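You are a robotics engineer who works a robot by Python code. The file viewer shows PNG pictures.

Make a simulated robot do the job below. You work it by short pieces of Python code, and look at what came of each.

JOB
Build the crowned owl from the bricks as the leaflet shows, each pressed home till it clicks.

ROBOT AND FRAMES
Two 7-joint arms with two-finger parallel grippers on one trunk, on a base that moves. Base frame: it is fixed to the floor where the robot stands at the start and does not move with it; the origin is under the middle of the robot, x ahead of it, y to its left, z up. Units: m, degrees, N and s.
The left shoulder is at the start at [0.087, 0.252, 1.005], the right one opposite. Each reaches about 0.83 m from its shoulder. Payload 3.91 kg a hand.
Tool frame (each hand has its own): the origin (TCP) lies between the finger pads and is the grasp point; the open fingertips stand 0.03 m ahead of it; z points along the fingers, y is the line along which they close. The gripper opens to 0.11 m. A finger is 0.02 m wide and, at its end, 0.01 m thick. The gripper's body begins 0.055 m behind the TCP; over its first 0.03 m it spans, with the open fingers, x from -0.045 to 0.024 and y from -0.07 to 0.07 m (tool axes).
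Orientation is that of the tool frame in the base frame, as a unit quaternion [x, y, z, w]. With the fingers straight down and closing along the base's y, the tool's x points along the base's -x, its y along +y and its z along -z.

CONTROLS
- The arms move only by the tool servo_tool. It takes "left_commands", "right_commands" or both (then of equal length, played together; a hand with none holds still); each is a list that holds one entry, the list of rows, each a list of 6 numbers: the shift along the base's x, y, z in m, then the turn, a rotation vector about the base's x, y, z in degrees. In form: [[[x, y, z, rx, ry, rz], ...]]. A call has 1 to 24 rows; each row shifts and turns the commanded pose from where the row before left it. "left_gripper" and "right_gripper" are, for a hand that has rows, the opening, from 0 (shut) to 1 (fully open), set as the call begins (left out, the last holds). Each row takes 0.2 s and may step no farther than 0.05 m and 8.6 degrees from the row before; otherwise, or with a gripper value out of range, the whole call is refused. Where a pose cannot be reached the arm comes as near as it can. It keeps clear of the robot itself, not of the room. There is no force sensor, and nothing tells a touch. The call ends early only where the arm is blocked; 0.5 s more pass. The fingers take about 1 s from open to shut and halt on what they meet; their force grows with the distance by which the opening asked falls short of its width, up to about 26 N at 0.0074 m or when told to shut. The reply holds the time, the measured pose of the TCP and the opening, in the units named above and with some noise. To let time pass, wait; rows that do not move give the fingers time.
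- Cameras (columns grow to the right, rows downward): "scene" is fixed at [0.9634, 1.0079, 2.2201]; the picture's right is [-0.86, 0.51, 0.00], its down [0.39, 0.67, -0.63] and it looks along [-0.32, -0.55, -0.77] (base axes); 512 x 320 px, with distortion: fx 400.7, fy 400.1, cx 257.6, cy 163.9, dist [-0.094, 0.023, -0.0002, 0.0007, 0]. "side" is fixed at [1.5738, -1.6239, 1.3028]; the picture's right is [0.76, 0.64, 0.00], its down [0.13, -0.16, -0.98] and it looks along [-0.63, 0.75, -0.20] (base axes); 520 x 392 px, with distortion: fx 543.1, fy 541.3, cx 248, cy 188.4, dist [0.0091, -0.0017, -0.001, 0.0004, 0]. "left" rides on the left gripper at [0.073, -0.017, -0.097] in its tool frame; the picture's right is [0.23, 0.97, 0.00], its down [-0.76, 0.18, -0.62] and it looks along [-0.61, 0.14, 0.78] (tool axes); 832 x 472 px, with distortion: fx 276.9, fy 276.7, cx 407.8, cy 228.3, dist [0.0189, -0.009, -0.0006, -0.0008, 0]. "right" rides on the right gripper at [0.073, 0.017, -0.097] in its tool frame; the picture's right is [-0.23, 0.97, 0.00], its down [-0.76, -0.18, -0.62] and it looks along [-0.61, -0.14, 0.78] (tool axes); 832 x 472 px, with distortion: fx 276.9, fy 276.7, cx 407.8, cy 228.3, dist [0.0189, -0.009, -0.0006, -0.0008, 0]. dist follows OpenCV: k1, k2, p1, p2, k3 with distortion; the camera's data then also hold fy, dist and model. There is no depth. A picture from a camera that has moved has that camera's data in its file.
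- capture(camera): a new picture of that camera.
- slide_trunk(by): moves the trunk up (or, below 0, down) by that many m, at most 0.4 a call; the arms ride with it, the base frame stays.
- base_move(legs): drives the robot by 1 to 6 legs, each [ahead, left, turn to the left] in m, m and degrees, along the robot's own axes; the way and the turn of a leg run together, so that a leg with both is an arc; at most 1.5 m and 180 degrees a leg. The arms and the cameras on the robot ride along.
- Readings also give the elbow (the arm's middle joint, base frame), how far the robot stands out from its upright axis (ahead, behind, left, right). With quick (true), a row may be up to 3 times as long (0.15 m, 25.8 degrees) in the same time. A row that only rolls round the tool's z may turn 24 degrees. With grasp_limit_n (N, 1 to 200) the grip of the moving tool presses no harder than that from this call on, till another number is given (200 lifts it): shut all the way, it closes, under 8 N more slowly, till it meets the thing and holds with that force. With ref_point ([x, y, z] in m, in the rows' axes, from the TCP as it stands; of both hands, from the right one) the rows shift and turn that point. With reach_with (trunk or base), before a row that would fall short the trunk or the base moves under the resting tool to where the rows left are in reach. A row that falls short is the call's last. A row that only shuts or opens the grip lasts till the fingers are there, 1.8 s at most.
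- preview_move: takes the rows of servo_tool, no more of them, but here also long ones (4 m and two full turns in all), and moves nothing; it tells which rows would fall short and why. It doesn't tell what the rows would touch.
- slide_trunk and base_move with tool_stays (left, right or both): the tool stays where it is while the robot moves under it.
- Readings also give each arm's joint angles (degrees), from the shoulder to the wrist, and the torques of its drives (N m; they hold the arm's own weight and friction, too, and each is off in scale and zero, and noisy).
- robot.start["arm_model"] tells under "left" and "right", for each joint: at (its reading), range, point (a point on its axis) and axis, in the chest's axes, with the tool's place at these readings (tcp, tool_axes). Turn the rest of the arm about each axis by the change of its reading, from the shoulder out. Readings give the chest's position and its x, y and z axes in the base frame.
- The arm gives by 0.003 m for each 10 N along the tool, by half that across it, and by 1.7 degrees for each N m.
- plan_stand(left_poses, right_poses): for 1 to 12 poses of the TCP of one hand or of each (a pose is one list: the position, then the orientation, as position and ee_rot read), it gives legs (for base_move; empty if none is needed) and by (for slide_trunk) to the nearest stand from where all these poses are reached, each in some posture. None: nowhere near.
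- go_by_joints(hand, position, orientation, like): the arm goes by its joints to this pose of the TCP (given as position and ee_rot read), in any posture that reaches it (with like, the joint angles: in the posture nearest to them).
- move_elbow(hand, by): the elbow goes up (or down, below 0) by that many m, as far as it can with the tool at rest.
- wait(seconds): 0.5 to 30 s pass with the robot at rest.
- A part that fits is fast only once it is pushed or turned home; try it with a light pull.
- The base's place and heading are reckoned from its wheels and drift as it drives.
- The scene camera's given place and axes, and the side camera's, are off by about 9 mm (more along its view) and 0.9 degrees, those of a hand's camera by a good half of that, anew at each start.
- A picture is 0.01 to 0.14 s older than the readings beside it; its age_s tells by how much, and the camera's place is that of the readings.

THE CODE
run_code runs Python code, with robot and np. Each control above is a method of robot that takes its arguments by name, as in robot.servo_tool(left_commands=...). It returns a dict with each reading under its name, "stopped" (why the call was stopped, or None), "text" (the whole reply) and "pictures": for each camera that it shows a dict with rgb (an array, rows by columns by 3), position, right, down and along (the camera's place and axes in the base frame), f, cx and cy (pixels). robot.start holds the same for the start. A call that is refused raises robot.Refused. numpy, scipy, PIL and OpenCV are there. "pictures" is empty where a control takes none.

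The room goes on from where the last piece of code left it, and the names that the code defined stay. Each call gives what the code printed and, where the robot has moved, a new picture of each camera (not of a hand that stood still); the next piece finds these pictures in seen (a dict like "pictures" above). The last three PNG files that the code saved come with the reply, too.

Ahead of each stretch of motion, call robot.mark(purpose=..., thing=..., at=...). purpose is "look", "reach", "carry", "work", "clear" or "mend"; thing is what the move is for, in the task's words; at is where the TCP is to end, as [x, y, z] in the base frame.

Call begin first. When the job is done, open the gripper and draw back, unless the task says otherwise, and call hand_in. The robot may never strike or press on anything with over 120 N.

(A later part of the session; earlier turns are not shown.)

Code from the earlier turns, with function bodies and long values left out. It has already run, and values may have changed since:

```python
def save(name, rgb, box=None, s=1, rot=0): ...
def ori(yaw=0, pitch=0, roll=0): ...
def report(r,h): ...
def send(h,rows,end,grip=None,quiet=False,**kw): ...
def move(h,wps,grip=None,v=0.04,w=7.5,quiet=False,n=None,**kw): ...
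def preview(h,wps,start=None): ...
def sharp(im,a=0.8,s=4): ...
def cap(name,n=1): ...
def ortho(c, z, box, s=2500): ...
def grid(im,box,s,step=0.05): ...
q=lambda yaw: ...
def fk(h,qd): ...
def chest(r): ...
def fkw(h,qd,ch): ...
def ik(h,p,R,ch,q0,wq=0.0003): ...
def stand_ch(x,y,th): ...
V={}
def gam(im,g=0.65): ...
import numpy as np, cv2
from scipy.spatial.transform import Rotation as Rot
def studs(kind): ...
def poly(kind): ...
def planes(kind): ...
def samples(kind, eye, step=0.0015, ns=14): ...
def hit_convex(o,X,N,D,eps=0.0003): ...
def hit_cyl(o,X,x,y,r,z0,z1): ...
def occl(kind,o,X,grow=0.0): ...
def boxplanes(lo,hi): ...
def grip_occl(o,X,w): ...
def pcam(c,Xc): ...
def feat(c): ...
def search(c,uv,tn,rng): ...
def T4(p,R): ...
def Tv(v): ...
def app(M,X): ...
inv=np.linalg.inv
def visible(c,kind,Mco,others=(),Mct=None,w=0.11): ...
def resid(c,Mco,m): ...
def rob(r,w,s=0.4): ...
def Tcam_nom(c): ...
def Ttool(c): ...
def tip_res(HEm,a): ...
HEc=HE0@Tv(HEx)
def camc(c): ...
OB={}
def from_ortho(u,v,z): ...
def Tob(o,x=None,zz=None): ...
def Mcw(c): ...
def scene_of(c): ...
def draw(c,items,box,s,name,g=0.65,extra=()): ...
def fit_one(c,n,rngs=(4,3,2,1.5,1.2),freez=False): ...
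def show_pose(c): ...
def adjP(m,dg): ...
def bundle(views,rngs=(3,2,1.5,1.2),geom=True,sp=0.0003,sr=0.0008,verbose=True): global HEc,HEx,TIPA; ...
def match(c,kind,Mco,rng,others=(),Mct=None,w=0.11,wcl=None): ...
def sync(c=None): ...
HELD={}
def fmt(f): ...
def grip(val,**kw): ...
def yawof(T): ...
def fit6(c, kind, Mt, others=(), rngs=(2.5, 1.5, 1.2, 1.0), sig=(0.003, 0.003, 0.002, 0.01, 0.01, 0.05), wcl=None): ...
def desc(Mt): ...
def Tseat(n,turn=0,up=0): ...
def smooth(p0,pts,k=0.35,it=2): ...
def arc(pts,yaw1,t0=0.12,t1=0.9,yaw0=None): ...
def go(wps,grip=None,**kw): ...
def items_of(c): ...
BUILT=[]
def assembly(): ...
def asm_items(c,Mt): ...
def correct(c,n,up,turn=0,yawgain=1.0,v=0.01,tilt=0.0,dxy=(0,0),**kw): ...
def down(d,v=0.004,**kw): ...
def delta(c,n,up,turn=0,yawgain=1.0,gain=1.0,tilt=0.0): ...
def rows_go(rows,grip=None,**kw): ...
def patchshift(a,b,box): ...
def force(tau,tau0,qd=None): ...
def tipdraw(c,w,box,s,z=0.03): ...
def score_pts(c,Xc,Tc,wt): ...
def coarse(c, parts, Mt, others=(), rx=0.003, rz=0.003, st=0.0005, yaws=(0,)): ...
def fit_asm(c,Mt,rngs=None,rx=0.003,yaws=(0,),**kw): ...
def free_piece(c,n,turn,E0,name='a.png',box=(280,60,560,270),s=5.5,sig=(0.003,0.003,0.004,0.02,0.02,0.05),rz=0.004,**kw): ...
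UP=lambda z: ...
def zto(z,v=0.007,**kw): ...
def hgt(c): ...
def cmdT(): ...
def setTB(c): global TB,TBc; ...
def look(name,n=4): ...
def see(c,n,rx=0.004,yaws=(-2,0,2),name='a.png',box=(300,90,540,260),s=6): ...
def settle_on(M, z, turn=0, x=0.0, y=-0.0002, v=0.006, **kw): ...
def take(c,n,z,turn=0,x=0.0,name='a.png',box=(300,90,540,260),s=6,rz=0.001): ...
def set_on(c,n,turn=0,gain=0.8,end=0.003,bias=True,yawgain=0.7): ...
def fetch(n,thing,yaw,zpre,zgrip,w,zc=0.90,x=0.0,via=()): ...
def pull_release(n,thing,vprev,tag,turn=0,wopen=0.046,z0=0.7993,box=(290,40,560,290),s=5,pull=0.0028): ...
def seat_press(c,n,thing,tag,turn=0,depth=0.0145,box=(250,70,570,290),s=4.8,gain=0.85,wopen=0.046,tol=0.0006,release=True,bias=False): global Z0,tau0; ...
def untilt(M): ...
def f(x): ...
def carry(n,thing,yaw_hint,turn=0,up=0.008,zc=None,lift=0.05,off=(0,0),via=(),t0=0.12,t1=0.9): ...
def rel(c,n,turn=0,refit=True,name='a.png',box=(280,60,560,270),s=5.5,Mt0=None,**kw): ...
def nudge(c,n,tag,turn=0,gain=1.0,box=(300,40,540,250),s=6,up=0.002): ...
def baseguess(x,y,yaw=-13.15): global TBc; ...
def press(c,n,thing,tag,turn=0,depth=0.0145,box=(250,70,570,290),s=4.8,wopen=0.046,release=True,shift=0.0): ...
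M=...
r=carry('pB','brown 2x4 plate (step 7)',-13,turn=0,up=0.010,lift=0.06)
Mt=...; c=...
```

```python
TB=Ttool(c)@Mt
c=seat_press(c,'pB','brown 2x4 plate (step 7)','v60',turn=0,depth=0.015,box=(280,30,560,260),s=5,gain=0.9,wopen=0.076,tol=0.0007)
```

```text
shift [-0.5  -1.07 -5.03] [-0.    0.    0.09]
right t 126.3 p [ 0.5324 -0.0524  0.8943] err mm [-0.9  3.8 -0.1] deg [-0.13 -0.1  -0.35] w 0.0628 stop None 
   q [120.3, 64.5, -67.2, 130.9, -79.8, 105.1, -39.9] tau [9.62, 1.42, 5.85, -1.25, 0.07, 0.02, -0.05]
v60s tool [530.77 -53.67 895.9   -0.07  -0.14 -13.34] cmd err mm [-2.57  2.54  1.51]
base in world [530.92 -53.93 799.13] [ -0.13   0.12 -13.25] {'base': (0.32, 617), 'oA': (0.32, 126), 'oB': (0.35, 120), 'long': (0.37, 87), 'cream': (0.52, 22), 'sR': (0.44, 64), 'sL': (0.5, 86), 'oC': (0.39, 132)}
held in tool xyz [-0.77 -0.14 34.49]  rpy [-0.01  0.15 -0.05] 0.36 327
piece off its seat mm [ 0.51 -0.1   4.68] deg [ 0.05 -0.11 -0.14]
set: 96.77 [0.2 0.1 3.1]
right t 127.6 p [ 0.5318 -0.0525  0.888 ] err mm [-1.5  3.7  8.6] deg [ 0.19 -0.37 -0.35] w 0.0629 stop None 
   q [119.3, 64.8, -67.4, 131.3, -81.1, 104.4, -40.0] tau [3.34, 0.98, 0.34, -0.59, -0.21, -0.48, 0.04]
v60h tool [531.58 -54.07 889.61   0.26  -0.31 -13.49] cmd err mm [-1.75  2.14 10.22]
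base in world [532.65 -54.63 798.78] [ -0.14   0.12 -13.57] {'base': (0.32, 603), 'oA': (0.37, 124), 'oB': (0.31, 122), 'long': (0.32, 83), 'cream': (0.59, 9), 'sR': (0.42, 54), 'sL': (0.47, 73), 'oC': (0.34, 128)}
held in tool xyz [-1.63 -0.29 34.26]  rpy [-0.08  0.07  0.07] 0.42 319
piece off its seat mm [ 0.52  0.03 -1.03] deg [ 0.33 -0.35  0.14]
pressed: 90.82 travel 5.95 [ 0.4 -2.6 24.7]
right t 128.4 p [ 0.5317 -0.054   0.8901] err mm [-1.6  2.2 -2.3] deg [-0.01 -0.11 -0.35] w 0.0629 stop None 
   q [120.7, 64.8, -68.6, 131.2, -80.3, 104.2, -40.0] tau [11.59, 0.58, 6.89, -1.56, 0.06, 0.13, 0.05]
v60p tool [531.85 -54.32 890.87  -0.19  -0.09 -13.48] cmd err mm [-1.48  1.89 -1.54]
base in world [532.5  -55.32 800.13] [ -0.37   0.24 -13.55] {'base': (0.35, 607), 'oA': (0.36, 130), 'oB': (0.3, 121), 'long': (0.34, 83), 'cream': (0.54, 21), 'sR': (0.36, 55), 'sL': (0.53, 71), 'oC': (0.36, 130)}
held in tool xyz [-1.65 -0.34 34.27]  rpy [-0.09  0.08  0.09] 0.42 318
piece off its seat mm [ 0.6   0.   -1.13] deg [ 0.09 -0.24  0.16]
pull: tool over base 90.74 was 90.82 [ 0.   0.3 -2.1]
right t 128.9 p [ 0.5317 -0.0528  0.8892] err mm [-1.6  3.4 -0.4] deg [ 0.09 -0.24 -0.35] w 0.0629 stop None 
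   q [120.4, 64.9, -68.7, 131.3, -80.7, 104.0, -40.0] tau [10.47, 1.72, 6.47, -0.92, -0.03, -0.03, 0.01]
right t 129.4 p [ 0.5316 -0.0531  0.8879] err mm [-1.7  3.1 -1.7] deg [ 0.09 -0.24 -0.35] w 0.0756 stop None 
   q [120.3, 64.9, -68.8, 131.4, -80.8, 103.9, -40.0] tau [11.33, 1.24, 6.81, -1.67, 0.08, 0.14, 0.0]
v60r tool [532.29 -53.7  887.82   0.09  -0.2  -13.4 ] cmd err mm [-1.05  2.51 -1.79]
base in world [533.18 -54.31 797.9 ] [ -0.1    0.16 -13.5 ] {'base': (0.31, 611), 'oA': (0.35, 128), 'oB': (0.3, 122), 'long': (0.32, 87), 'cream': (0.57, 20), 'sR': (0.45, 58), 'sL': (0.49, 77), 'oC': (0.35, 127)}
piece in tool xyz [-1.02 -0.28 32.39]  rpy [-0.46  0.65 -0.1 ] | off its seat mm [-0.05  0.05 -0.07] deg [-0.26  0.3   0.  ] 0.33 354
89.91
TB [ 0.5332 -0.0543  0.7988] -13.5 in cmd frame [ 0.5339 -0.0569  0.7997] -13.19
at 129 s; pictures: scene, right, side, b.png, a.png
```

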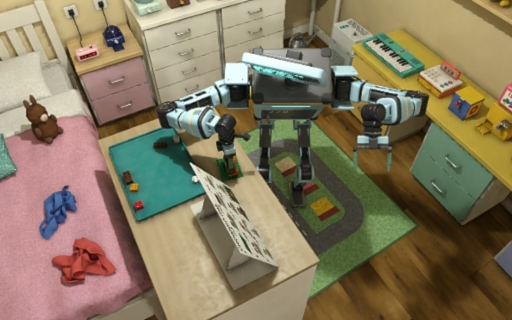

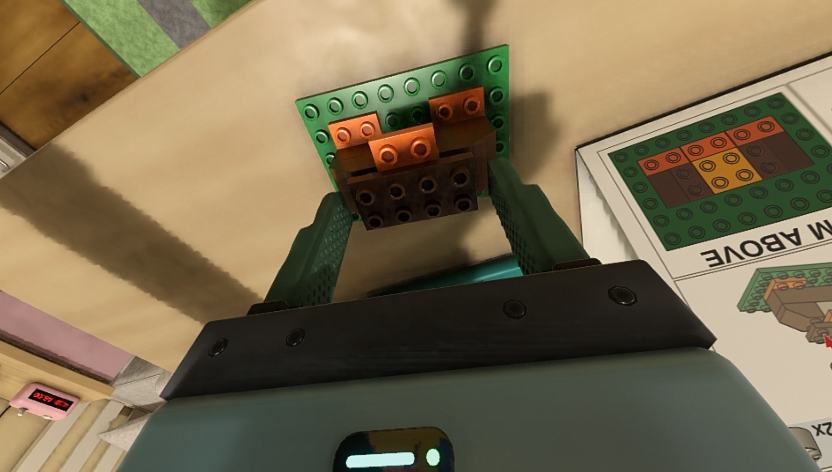

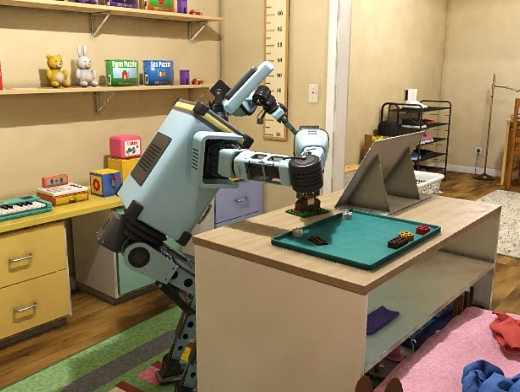

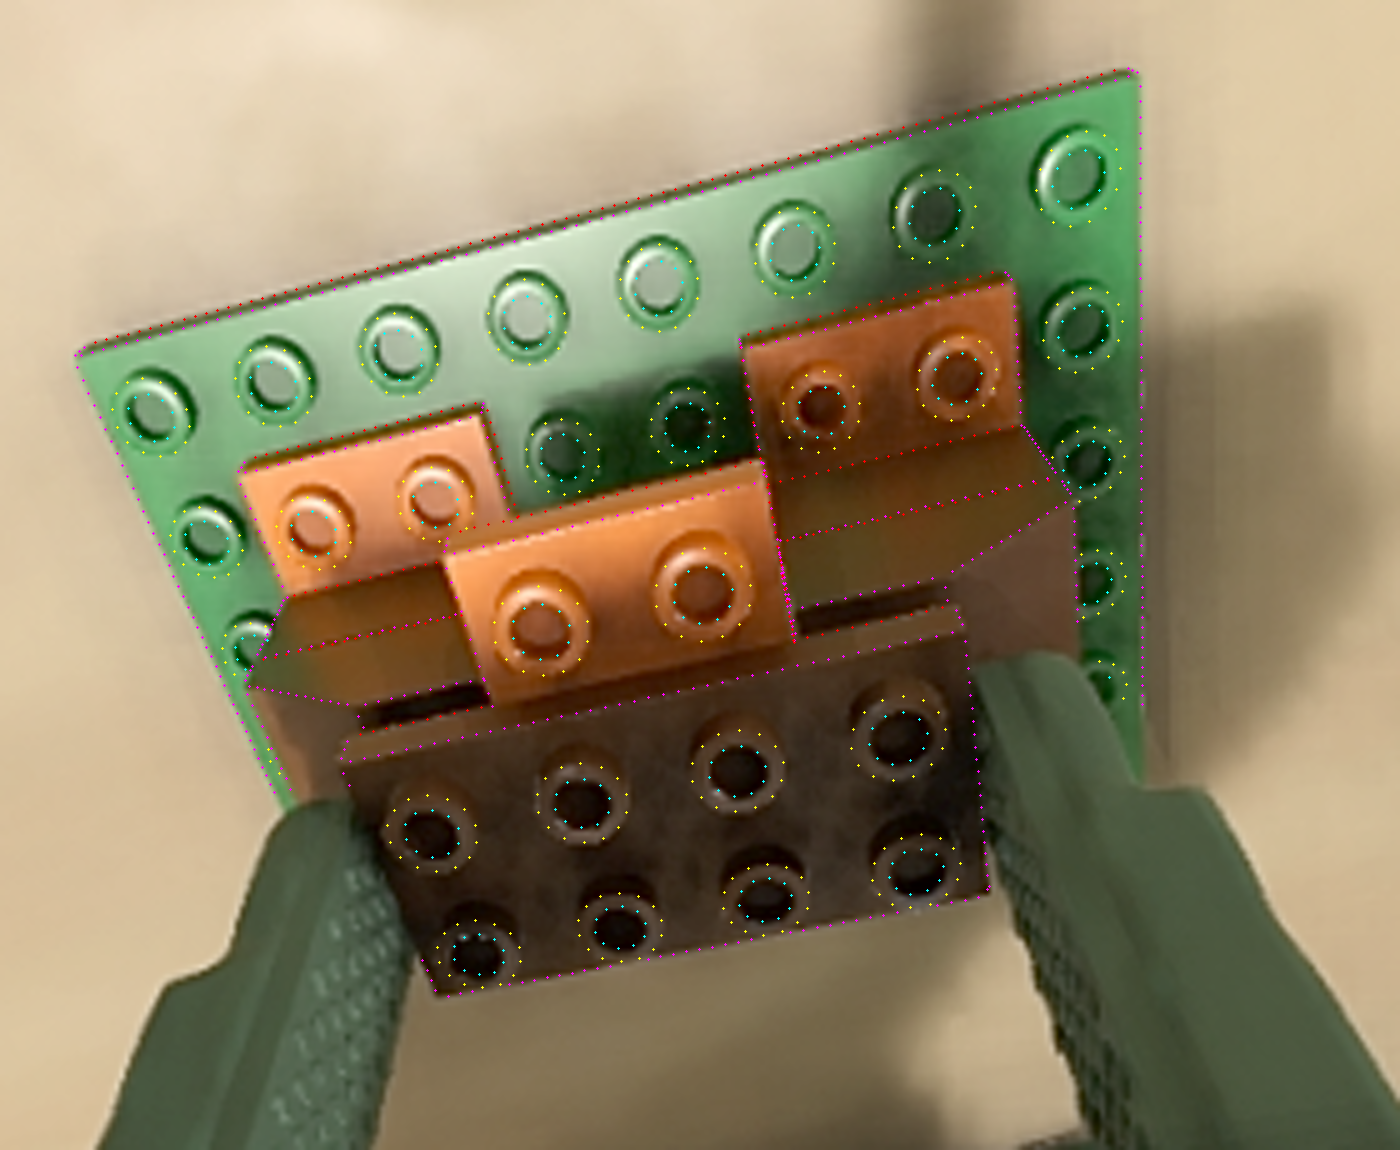

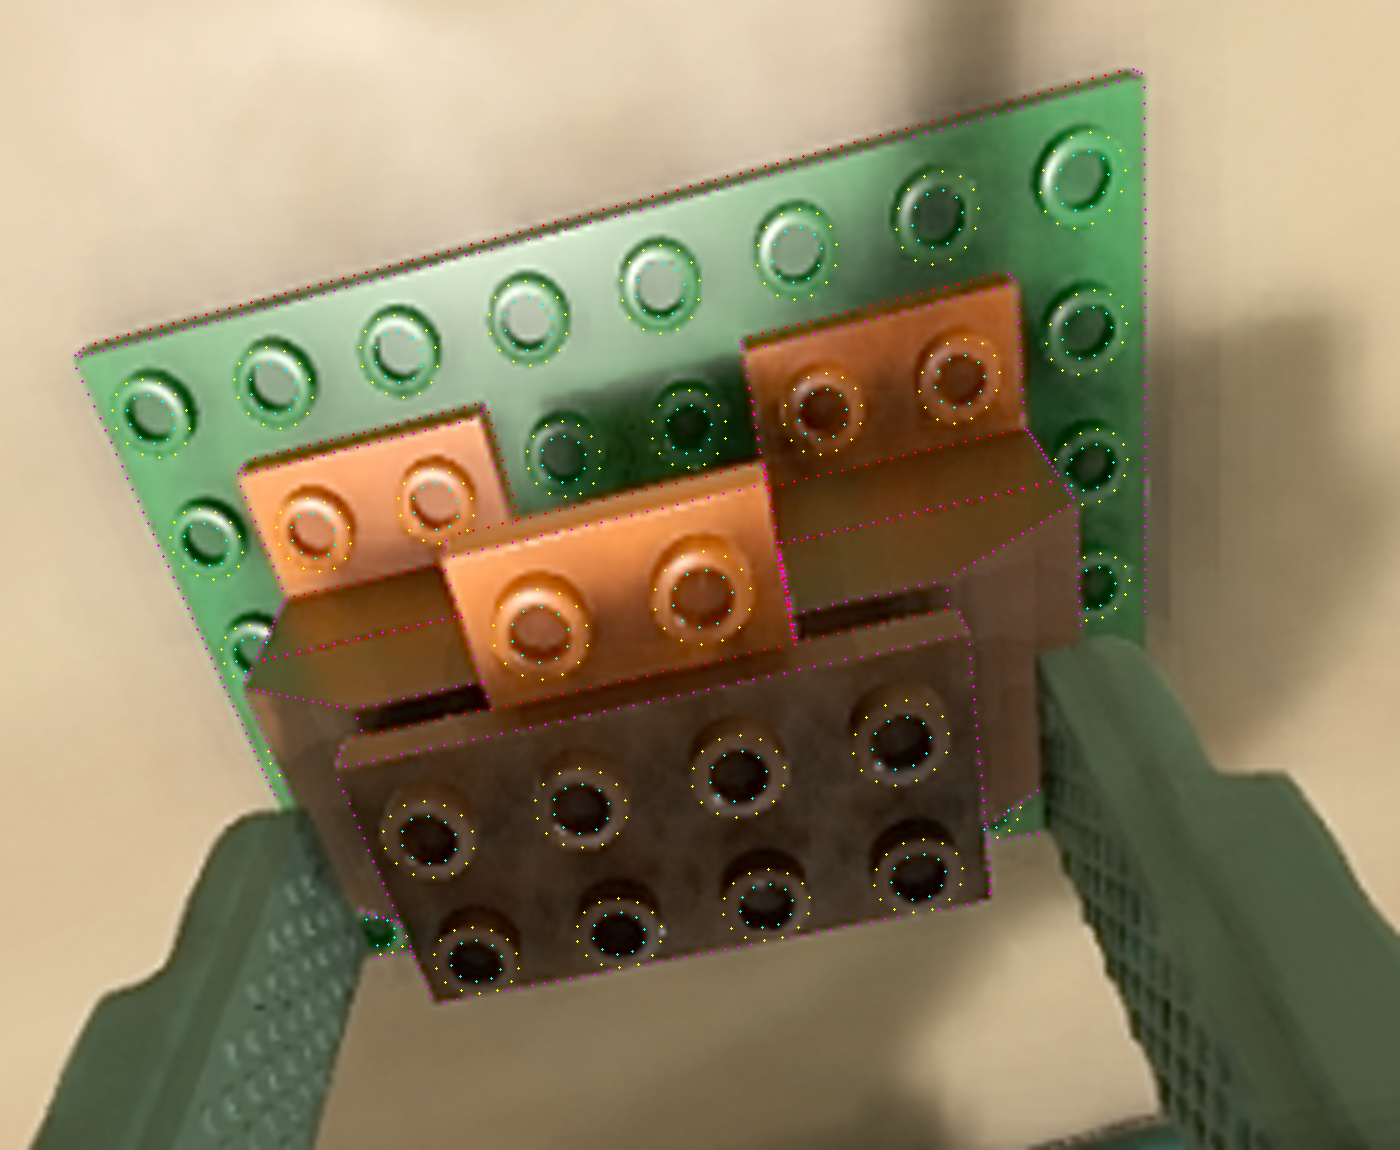

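```python
print(OB['w1'],OB['w2'])
r=fetch('w1','white round brick (first eye)',-19.2,0.864,0.845,0.048,zc=0.928)
if r is not None:
    c=look('v61')
    M=see(c,'w1',rx=0.006,box=(300,90,540,260),s=6,yaws=(-8,-4,0,4,8))
```

```text
{'k': 'round', 'x': array([ 0.697 , -0.0605, -0.3347]), 'on': 'tray', 'dz': 0} {'k': 'round', 'x': array([ 0.6705, -0.3292,  0.1931]), 'on': 'tray', 'dz': 0}
right t 131.3 p [ 0.6957 -0.0588  0.8624] err mm [-1.3  1.7 -1.6] deg [ 0.    0.   -0.03] w 0.0481 stop None 
   q [114.4, 73.6, -69.1, 107.3, -89.9, 100.7, -68.2] tau [12.02, 2.53, 8.0, -0.21, -0.05, 0.05, 0.05]
v61 tool [696.66 -58.73 862.83   0.03   0.05 -19.12] cmd err mm [-0.37  1.74 -1.17]
w1 in tool xyz [-0.09 -2.73 57.94]  rpy [-0.04 -0.04  0.12] 0.24 188 | world [695.8 -61.3 804.9] -19.0
at 131 s; pictures: scene, right, side, a.png
```

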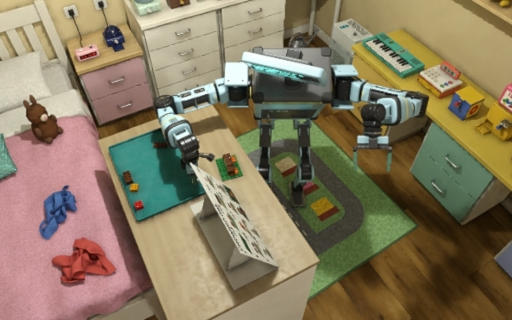

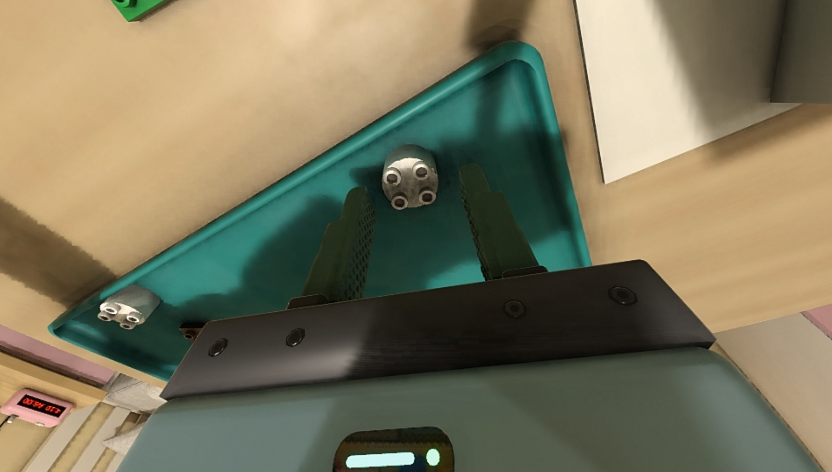

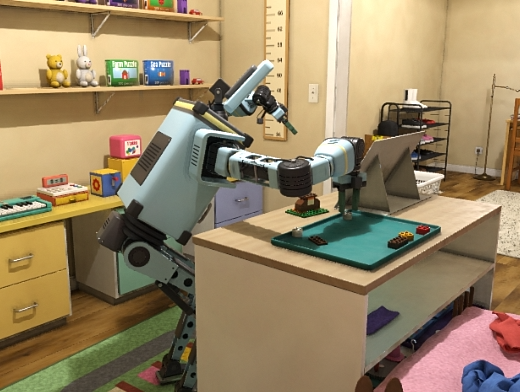

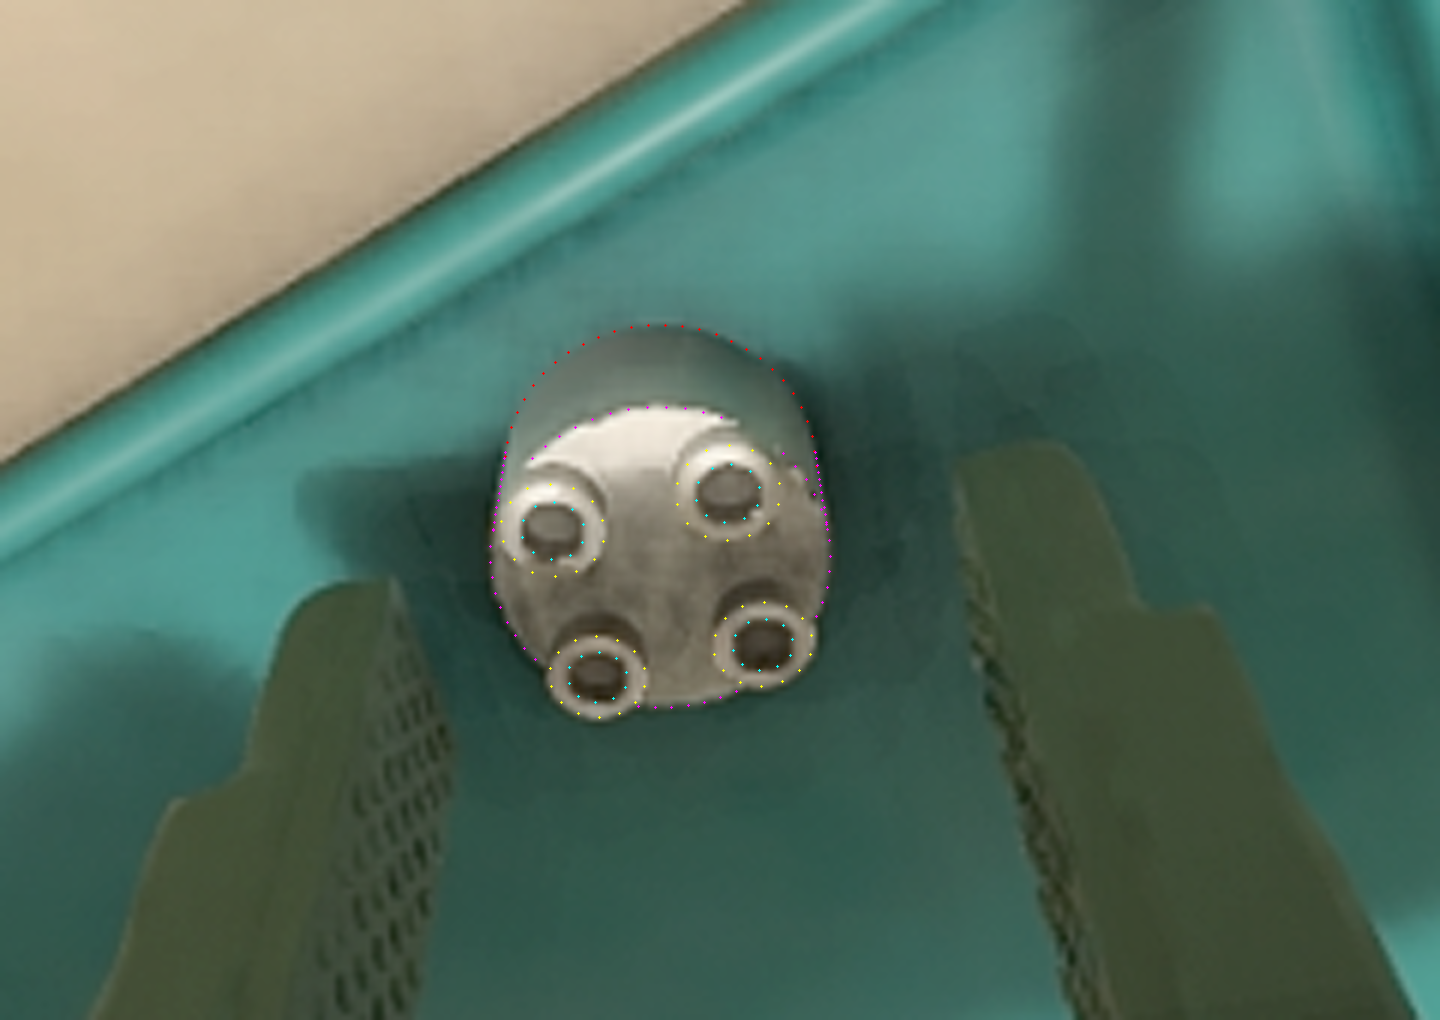

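```python
r=settle_on(M,0.0395)
r=grip(0)
c=look('v62'); take(c,'w1',0.0395,box=(320,110,520,260),s=7)
```

```text
step [ -0.74  -2.42 -18.44] 0.22
right t 132.5 p [ 0.6941 -0.0596  0.8438] err mm [-2.2  3.3 -1.8] deg [ 0.    0.   -0.24] w 0.0481 stop None 
   q [112.3, 74.3, -69.8, 108.1, -91.0, 98.2, -68.2] tau [11.11, 2.92, 7.81, -0.33, -0.01, -0.01, -0.01]
right t 133.3 p [ 0.6941 -0.0596  0.8438] err mm [-2.2  3.3 -1.8] deg [ 0.    0.   -0.24] w 0.0301 stop None 
   q [112.3, 74.2, -69.8, 108.1, -91.0, 98.2, -68.2] tau [11.21, 3.31, 7.95, -0.27, 0.02, 0.03, 0.02]
v62 tool [694.24 -59.74 846.16   0.06   0.1  -19.2 ] cmd err mm [-2.05  3.15  0.59]
held w1 in tool xyz [-0.54 -0.16 39.63]  rpy [-0.03 -0.05  0.05] 0.29 163
at 133 s; pictures: scene, right, side, a.png
```

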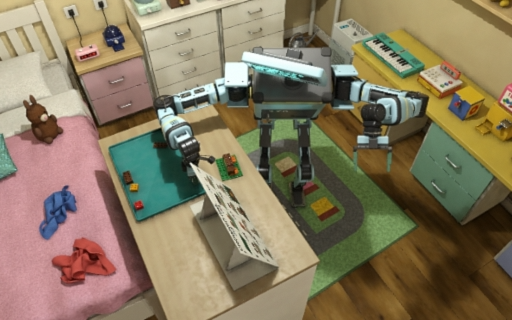

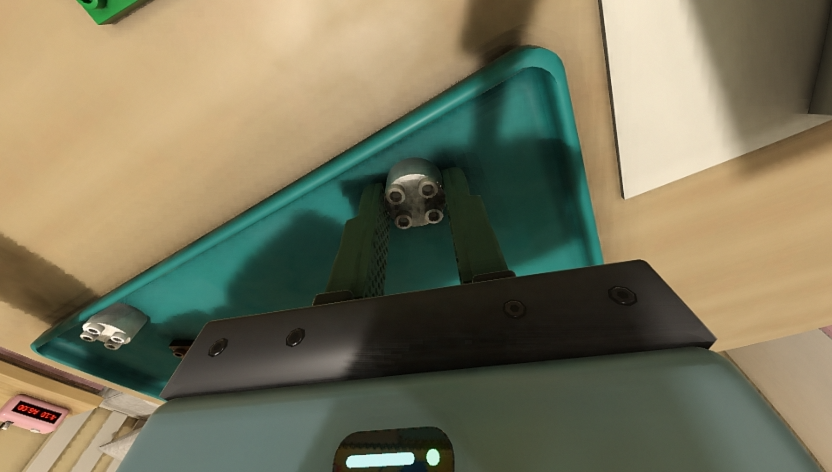

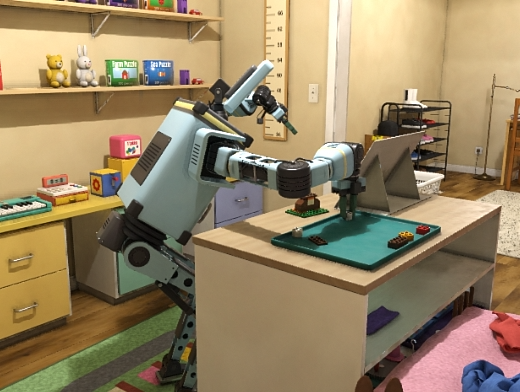

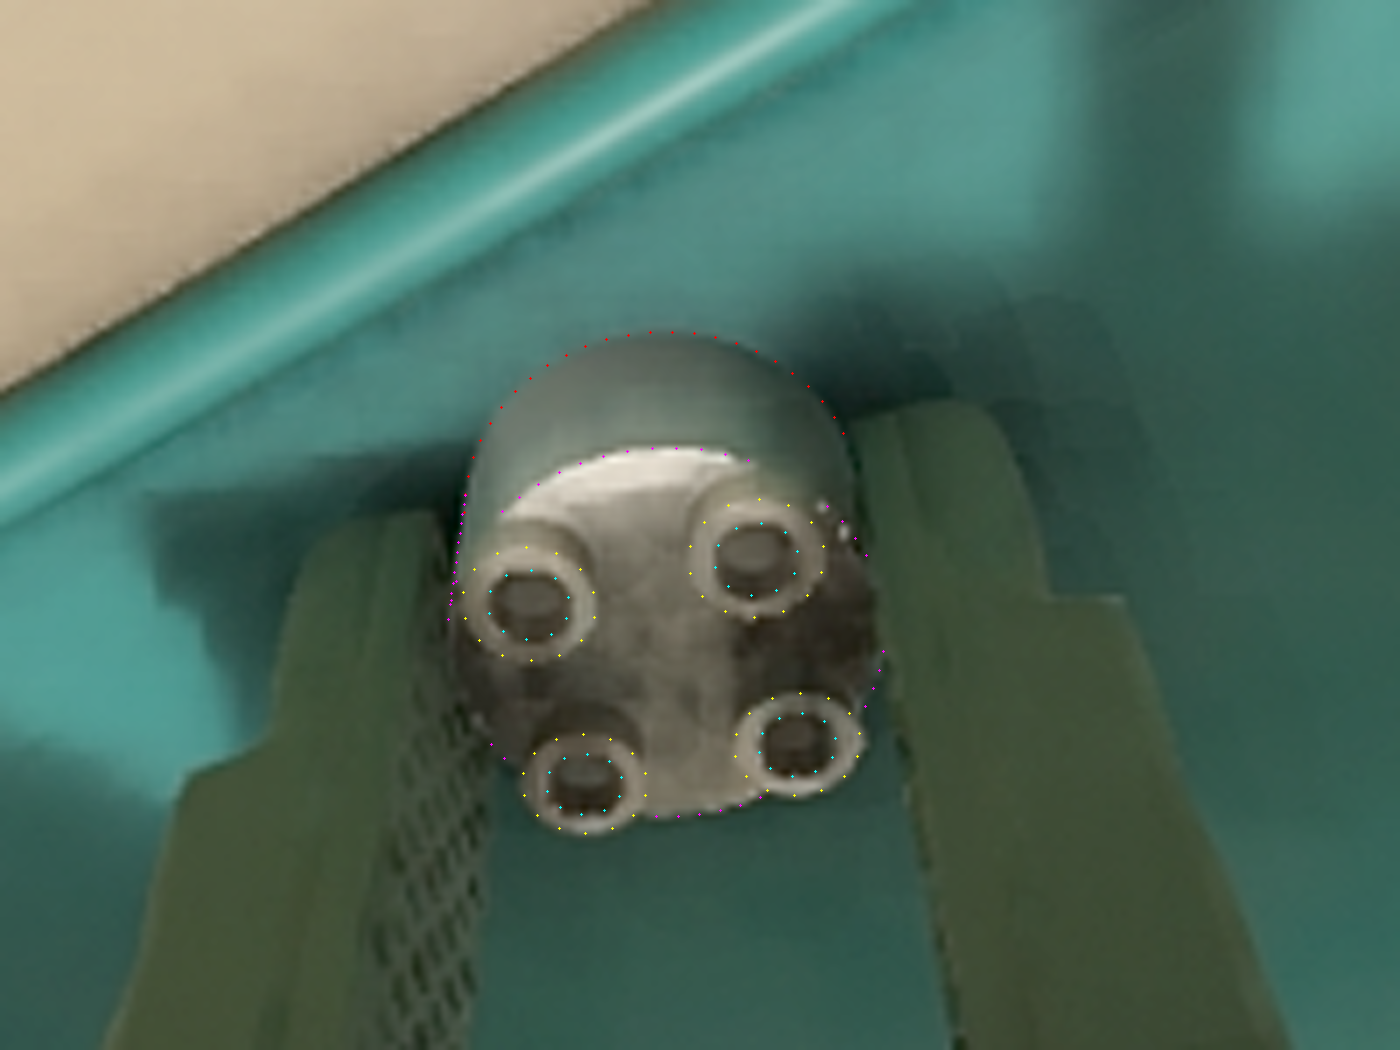

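```python
baseguess(0.5345,-0.0571,-13.2)
r=carry('w1','white round brick (first eye)',-13,turn=0,up=0.010,lift=0.075,zc=0.942)
if r is not None:
    c=look('v63'); Mt=rel(c,'w1',0,box=(270,30,550,260),s=5,rx=0.005); print(hgt(c))
```

```text
to [ 0.5377 -0.0412  0.913 ] -13.25 over 0.942
right t 135.4 p [ 0.5348 -0.0383  0.9104] err mm [-2.9  2.9 -2.6] deg [-0.04 -0.34 -0.08] w 0.0301 stop None 
   q [126.2, 62.2, -71.1, 127.1, -78.0, 105.4, -40.6] tau [11.26, 0.91, 6.77, -1.33, -0.07, -0.04, -0.03]
v63 tool [534.48 -39.2  912.25  -0.06  -0.26 -13.34] cmd err mm [-3.19  2.04 -0.78]
base in world [532.94 -58.21 799.04] [ -0.06   0.09 -12.3 ] {'base': (0.32, 666), 'oA': (0.26, 117), 'oB': (0.31, 111), 'long': (0.31, 91), 'cream': (0.49, 16), 'sR': (0.37, 61), 'sL': (0.39, 88), 'oC': (0.36, 127), 'pB': (0.44, 167)}
held in tool xyz [-0.48 -0.16 39.65]  rpy [-0.01  0.02 -0.06] 0.34 162
piece off its seat mm [-2.01  2.61  9.58] deg [-0.01 -0.33 -1.1 ]
113.22
at 135 s; pictures: scene, right, side, a.png
```

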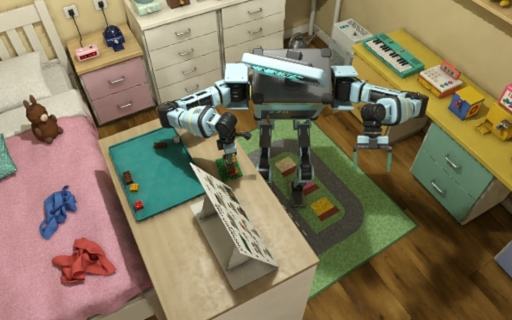

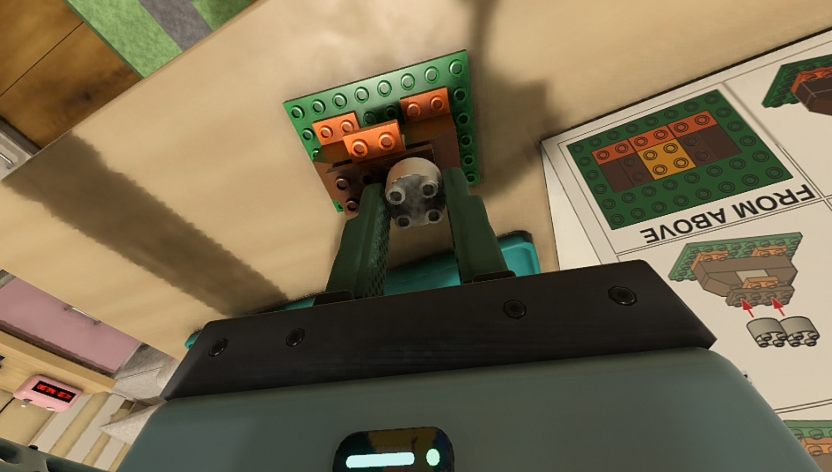

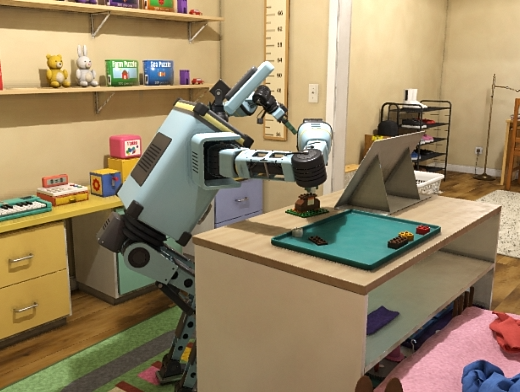

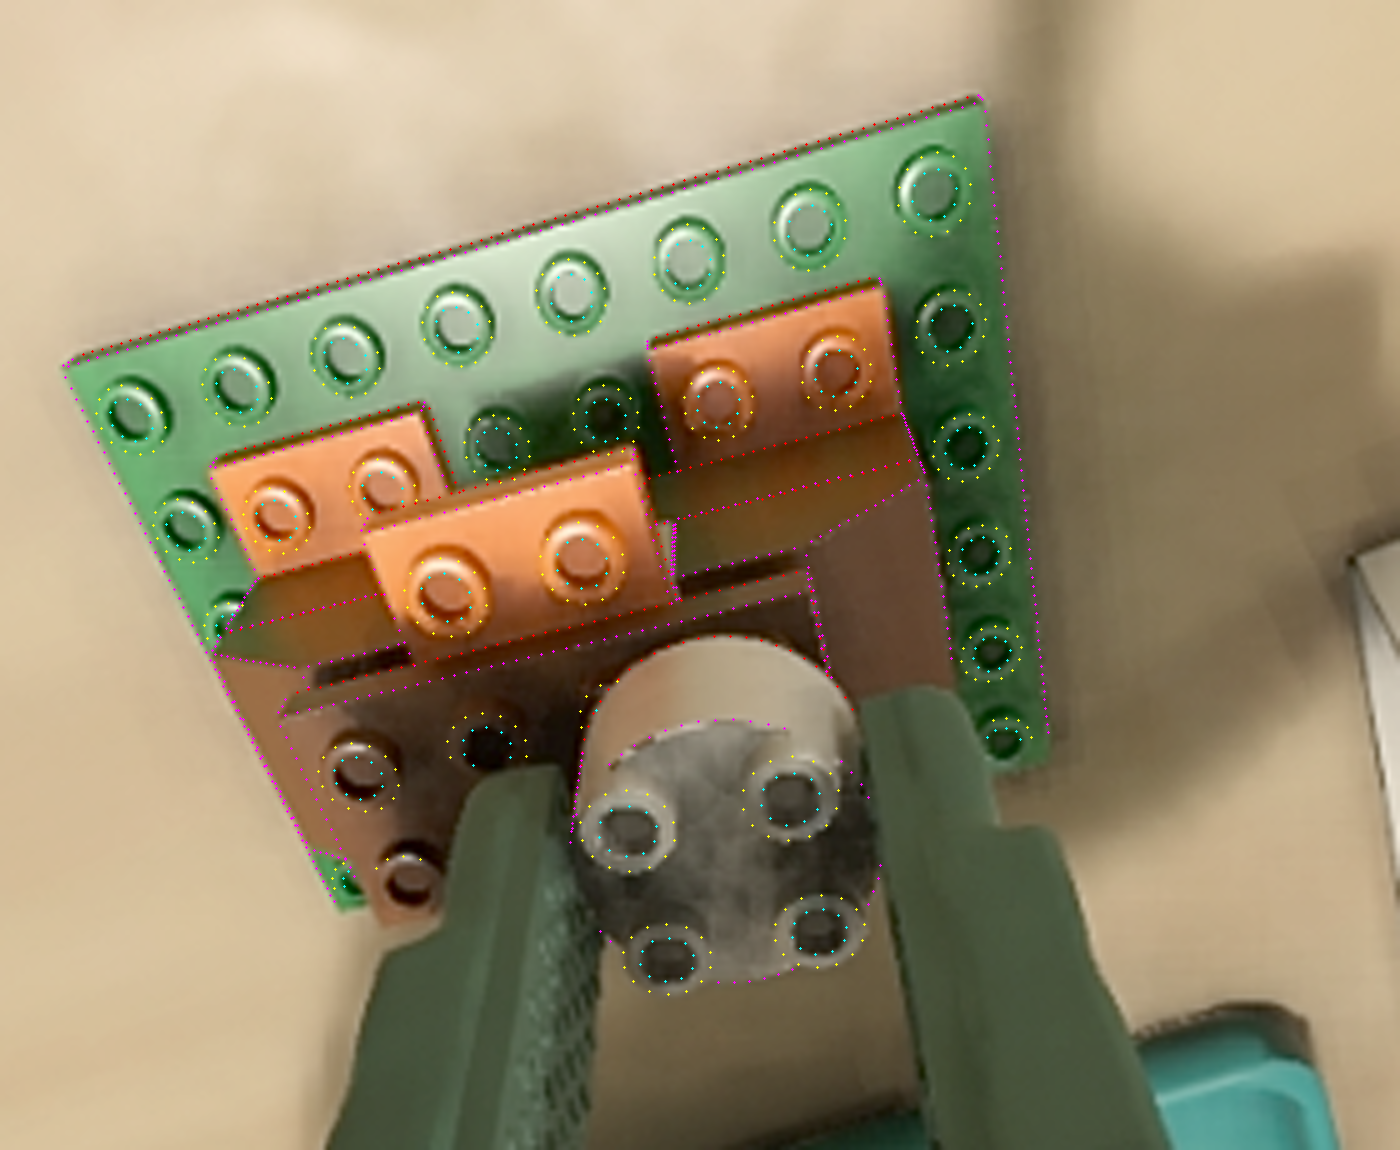

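```python
def check_all(c,Mt,names=None,sig=(0.003,0.003,0.004,0.03,0.03,0.05)):
    A=assembly()
    for n,k,T in A:
        if names and n not in names: continue
        oth=[(k2,inv(HEc)@Mt@T2) for m,k2,T2 in A if m!=n]+[(OB[m]['k'],inv(HEc)@H) for m,H in HELD.items()]
        try:
            f=fit6(c,k,Mt@T,oth,rngs=(2,1.5,1.2,1.0),sig=sig)
            E=inv(Mt@T)@f[0]; print(n,'off mm',(E[:3,3]*1e3).round(2),'deg',Rot.from_matrix(E[:3,:3]).as_euler('xyz',degrees=True).round(2),round(f[1],2),f[2])
        except Exception as e: print(n,'ERR',e)
check_all(c,Mt)
for t in ['v61','v62']:
    save(t+'.png',gam(V[t]['rgb']) if 0 else V[t]['rgb'],(40,0,240,80),5)
cs=cap('side',6); save('c.png',cs['rgb'],(270,170,350,230),14)
```

```text
base off mm [ 0.   -0.11 -0.34] deg [ 0.1   0.4  -0.05] 0.31 667
oA off mm [ 0.01 -0.03  0.06] deg [-0.13 -0.4  -0.07] 0.25 117
oB off mm [ 0.03 -0.24 -0.3 ] deg [ 0.06 -0.23 -0.02] 0.22 114
long off mm [-0.12  0.26  0.1 ] deg [0.15 0.22 0.05] 0.28 92
cream off mm [-0.16  0.01 -0.19] deg [-0.75  0.07  0.16] 0.29 16
sR off mm [ 0.23 -0.16  0.02] deg [-0.19 -0.09 -0.14] 0.23 62
sL off mm [0.59 0.02 1.51] deg [ 0.49 -0.33  0.07] 0.3 88
oC off mm [-0.15  0.14  0.09] deg [-0.17  0.37  0.14] 0.38 128
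pB off mm [ 0.36 -0.29 -1.02] deg [0.12 0.43 0.2 ] 0.39 146
at 135 s; pictures: v61.png, v62.png, c.png
```

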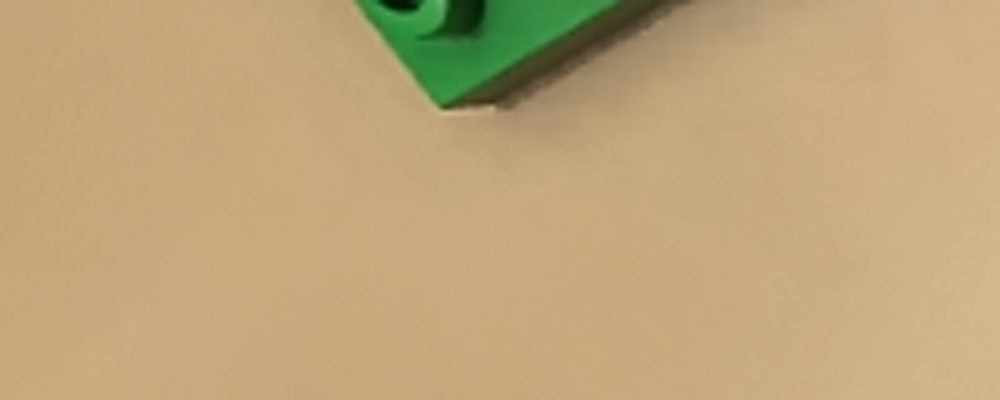

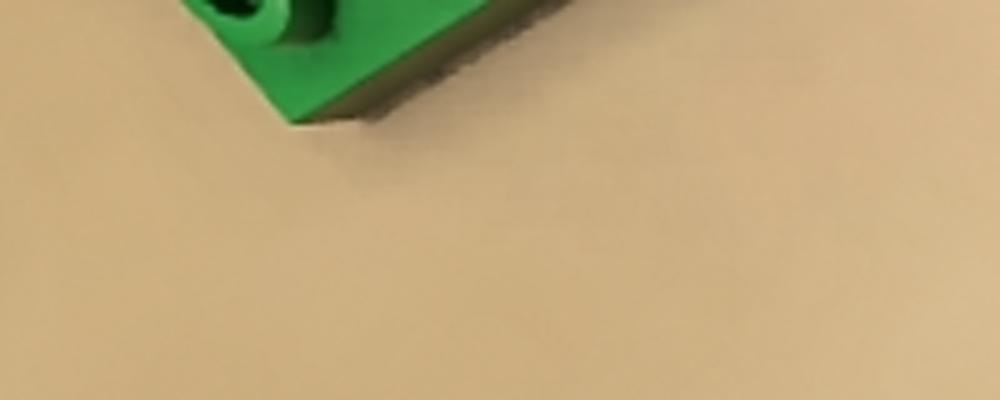

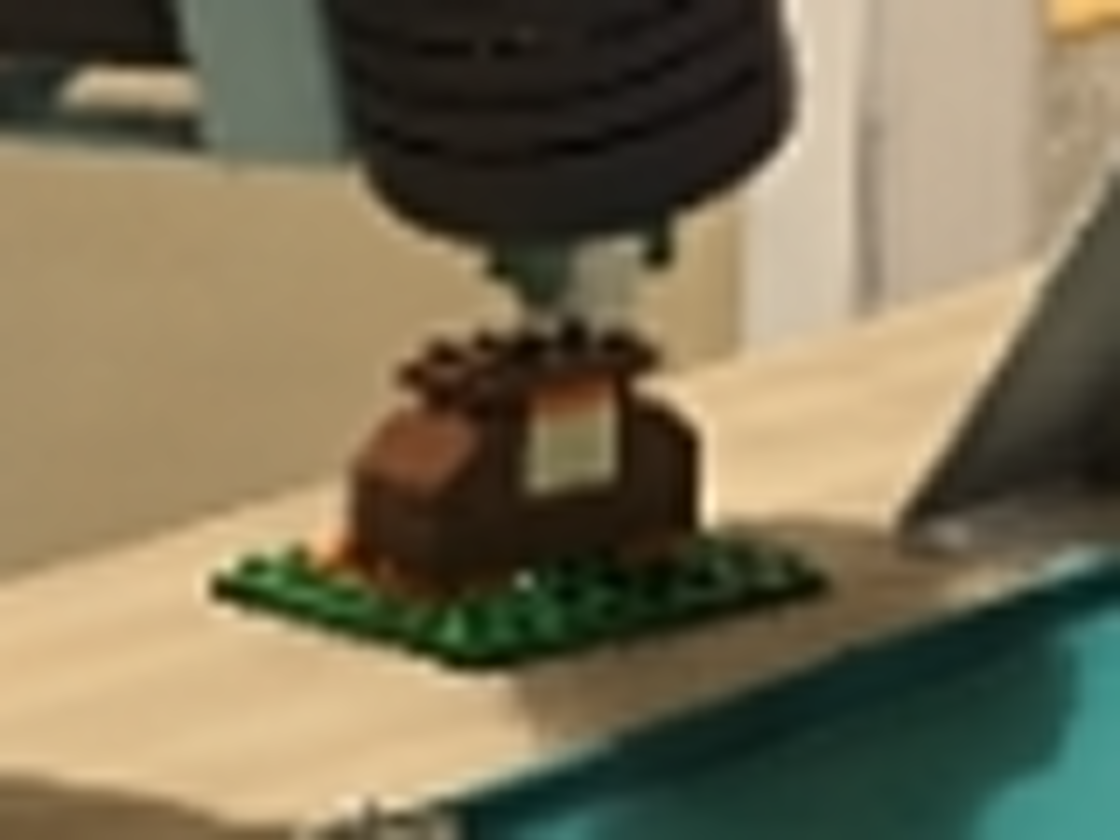

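```python
Hs=dict(HELD); Bs=list(BUILT)
for t in ['v60r','v60h','v59','v56r']:
    v=V[t]; print(t)
    HELD.clear()
    if t in('v59','v56r'): BUILT[:]=[b for b in Bs if b[0]!='pB']
    if t=='v59': HELD['pB']=v['Mt']@Tseat('pB',0)@v['E']
    check_all(v,v['Mt'],['sL','sR','oC','pB'])
    BUILT[:]=Bs
HELD.clear(); HELD.update(Hs)
from PIL import Image
def crop(v,box,s): 
    im=np.clip(255*(np.asarray(v['rgb'],float)/255)**0.55,0,255).astype(np.uint8); return np.array(Image.fromarray(im).crop(box).resize(((box[2]-box[0])*s,(box[3]-box[1])*s),Image.LANCZOS))
Image.fromarray(np.vstack([crop(V['v63'],(370,90,490,180),9),crop(V['v60r'],(400,90,520,180),9)])).save('a.png')
```

```text
v60r
sR off mm [-0.06  0.39  1.03] deg [-0.22 -0.44  0.11] 0.33 60
sL off mm [-0.28 -0.37 -0.24] deg [0.02 0.11 0.5 ] 0.37 79
oC off mm [-0.18  0.04  0.13] deg [-0.24  0.33  0.17] 0.32 131
pB off mm [-0.06  0.06 -0.05] deg [-0.28  0.34 -0.01] 0.33 354
v60h
sR off mm [ 0.29 -0.   -0.08] deg [ 0.15 -0.07  0.29] 0.29 55
sL off mm [-0.22 -0.33  0.09] deg [0.13 0.28 0.48] 0.37 75
oC off mm [-0.25  0.1   0.28] deg [-0.13  0.31  0.29] 0.31 131
pB off mm [-0.15  0.08  0.02] deg [0.02 0.46 0.05] 0.31 329
v59
sR off mm [ 0.44 -0.16 -0.37] deg [ 0.4  -0.19  0.02] 0.33 72
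sL off mm [0.49 0.13 2.  ] deg [0.23 0.32 0.38] 0.27 97
oC off mm [-0.17  0.14  0.22] deg [-0.04  0.34  0.33] 0.28 143
v56r
sR off mm [-0.06 -1.05 -0.94] deg [-0.22 -0.15  0.11] 0.21 128
sL off mm [-0.04  0.45 -1.2 ] deg [ 0.19 -0.04 -0.02] 0.37 165
oC off mm [-0.09  0.08  0.02] deg [-0.68  0.04  0.06] 0.38 280
at 135 s; pictures: a.png
```

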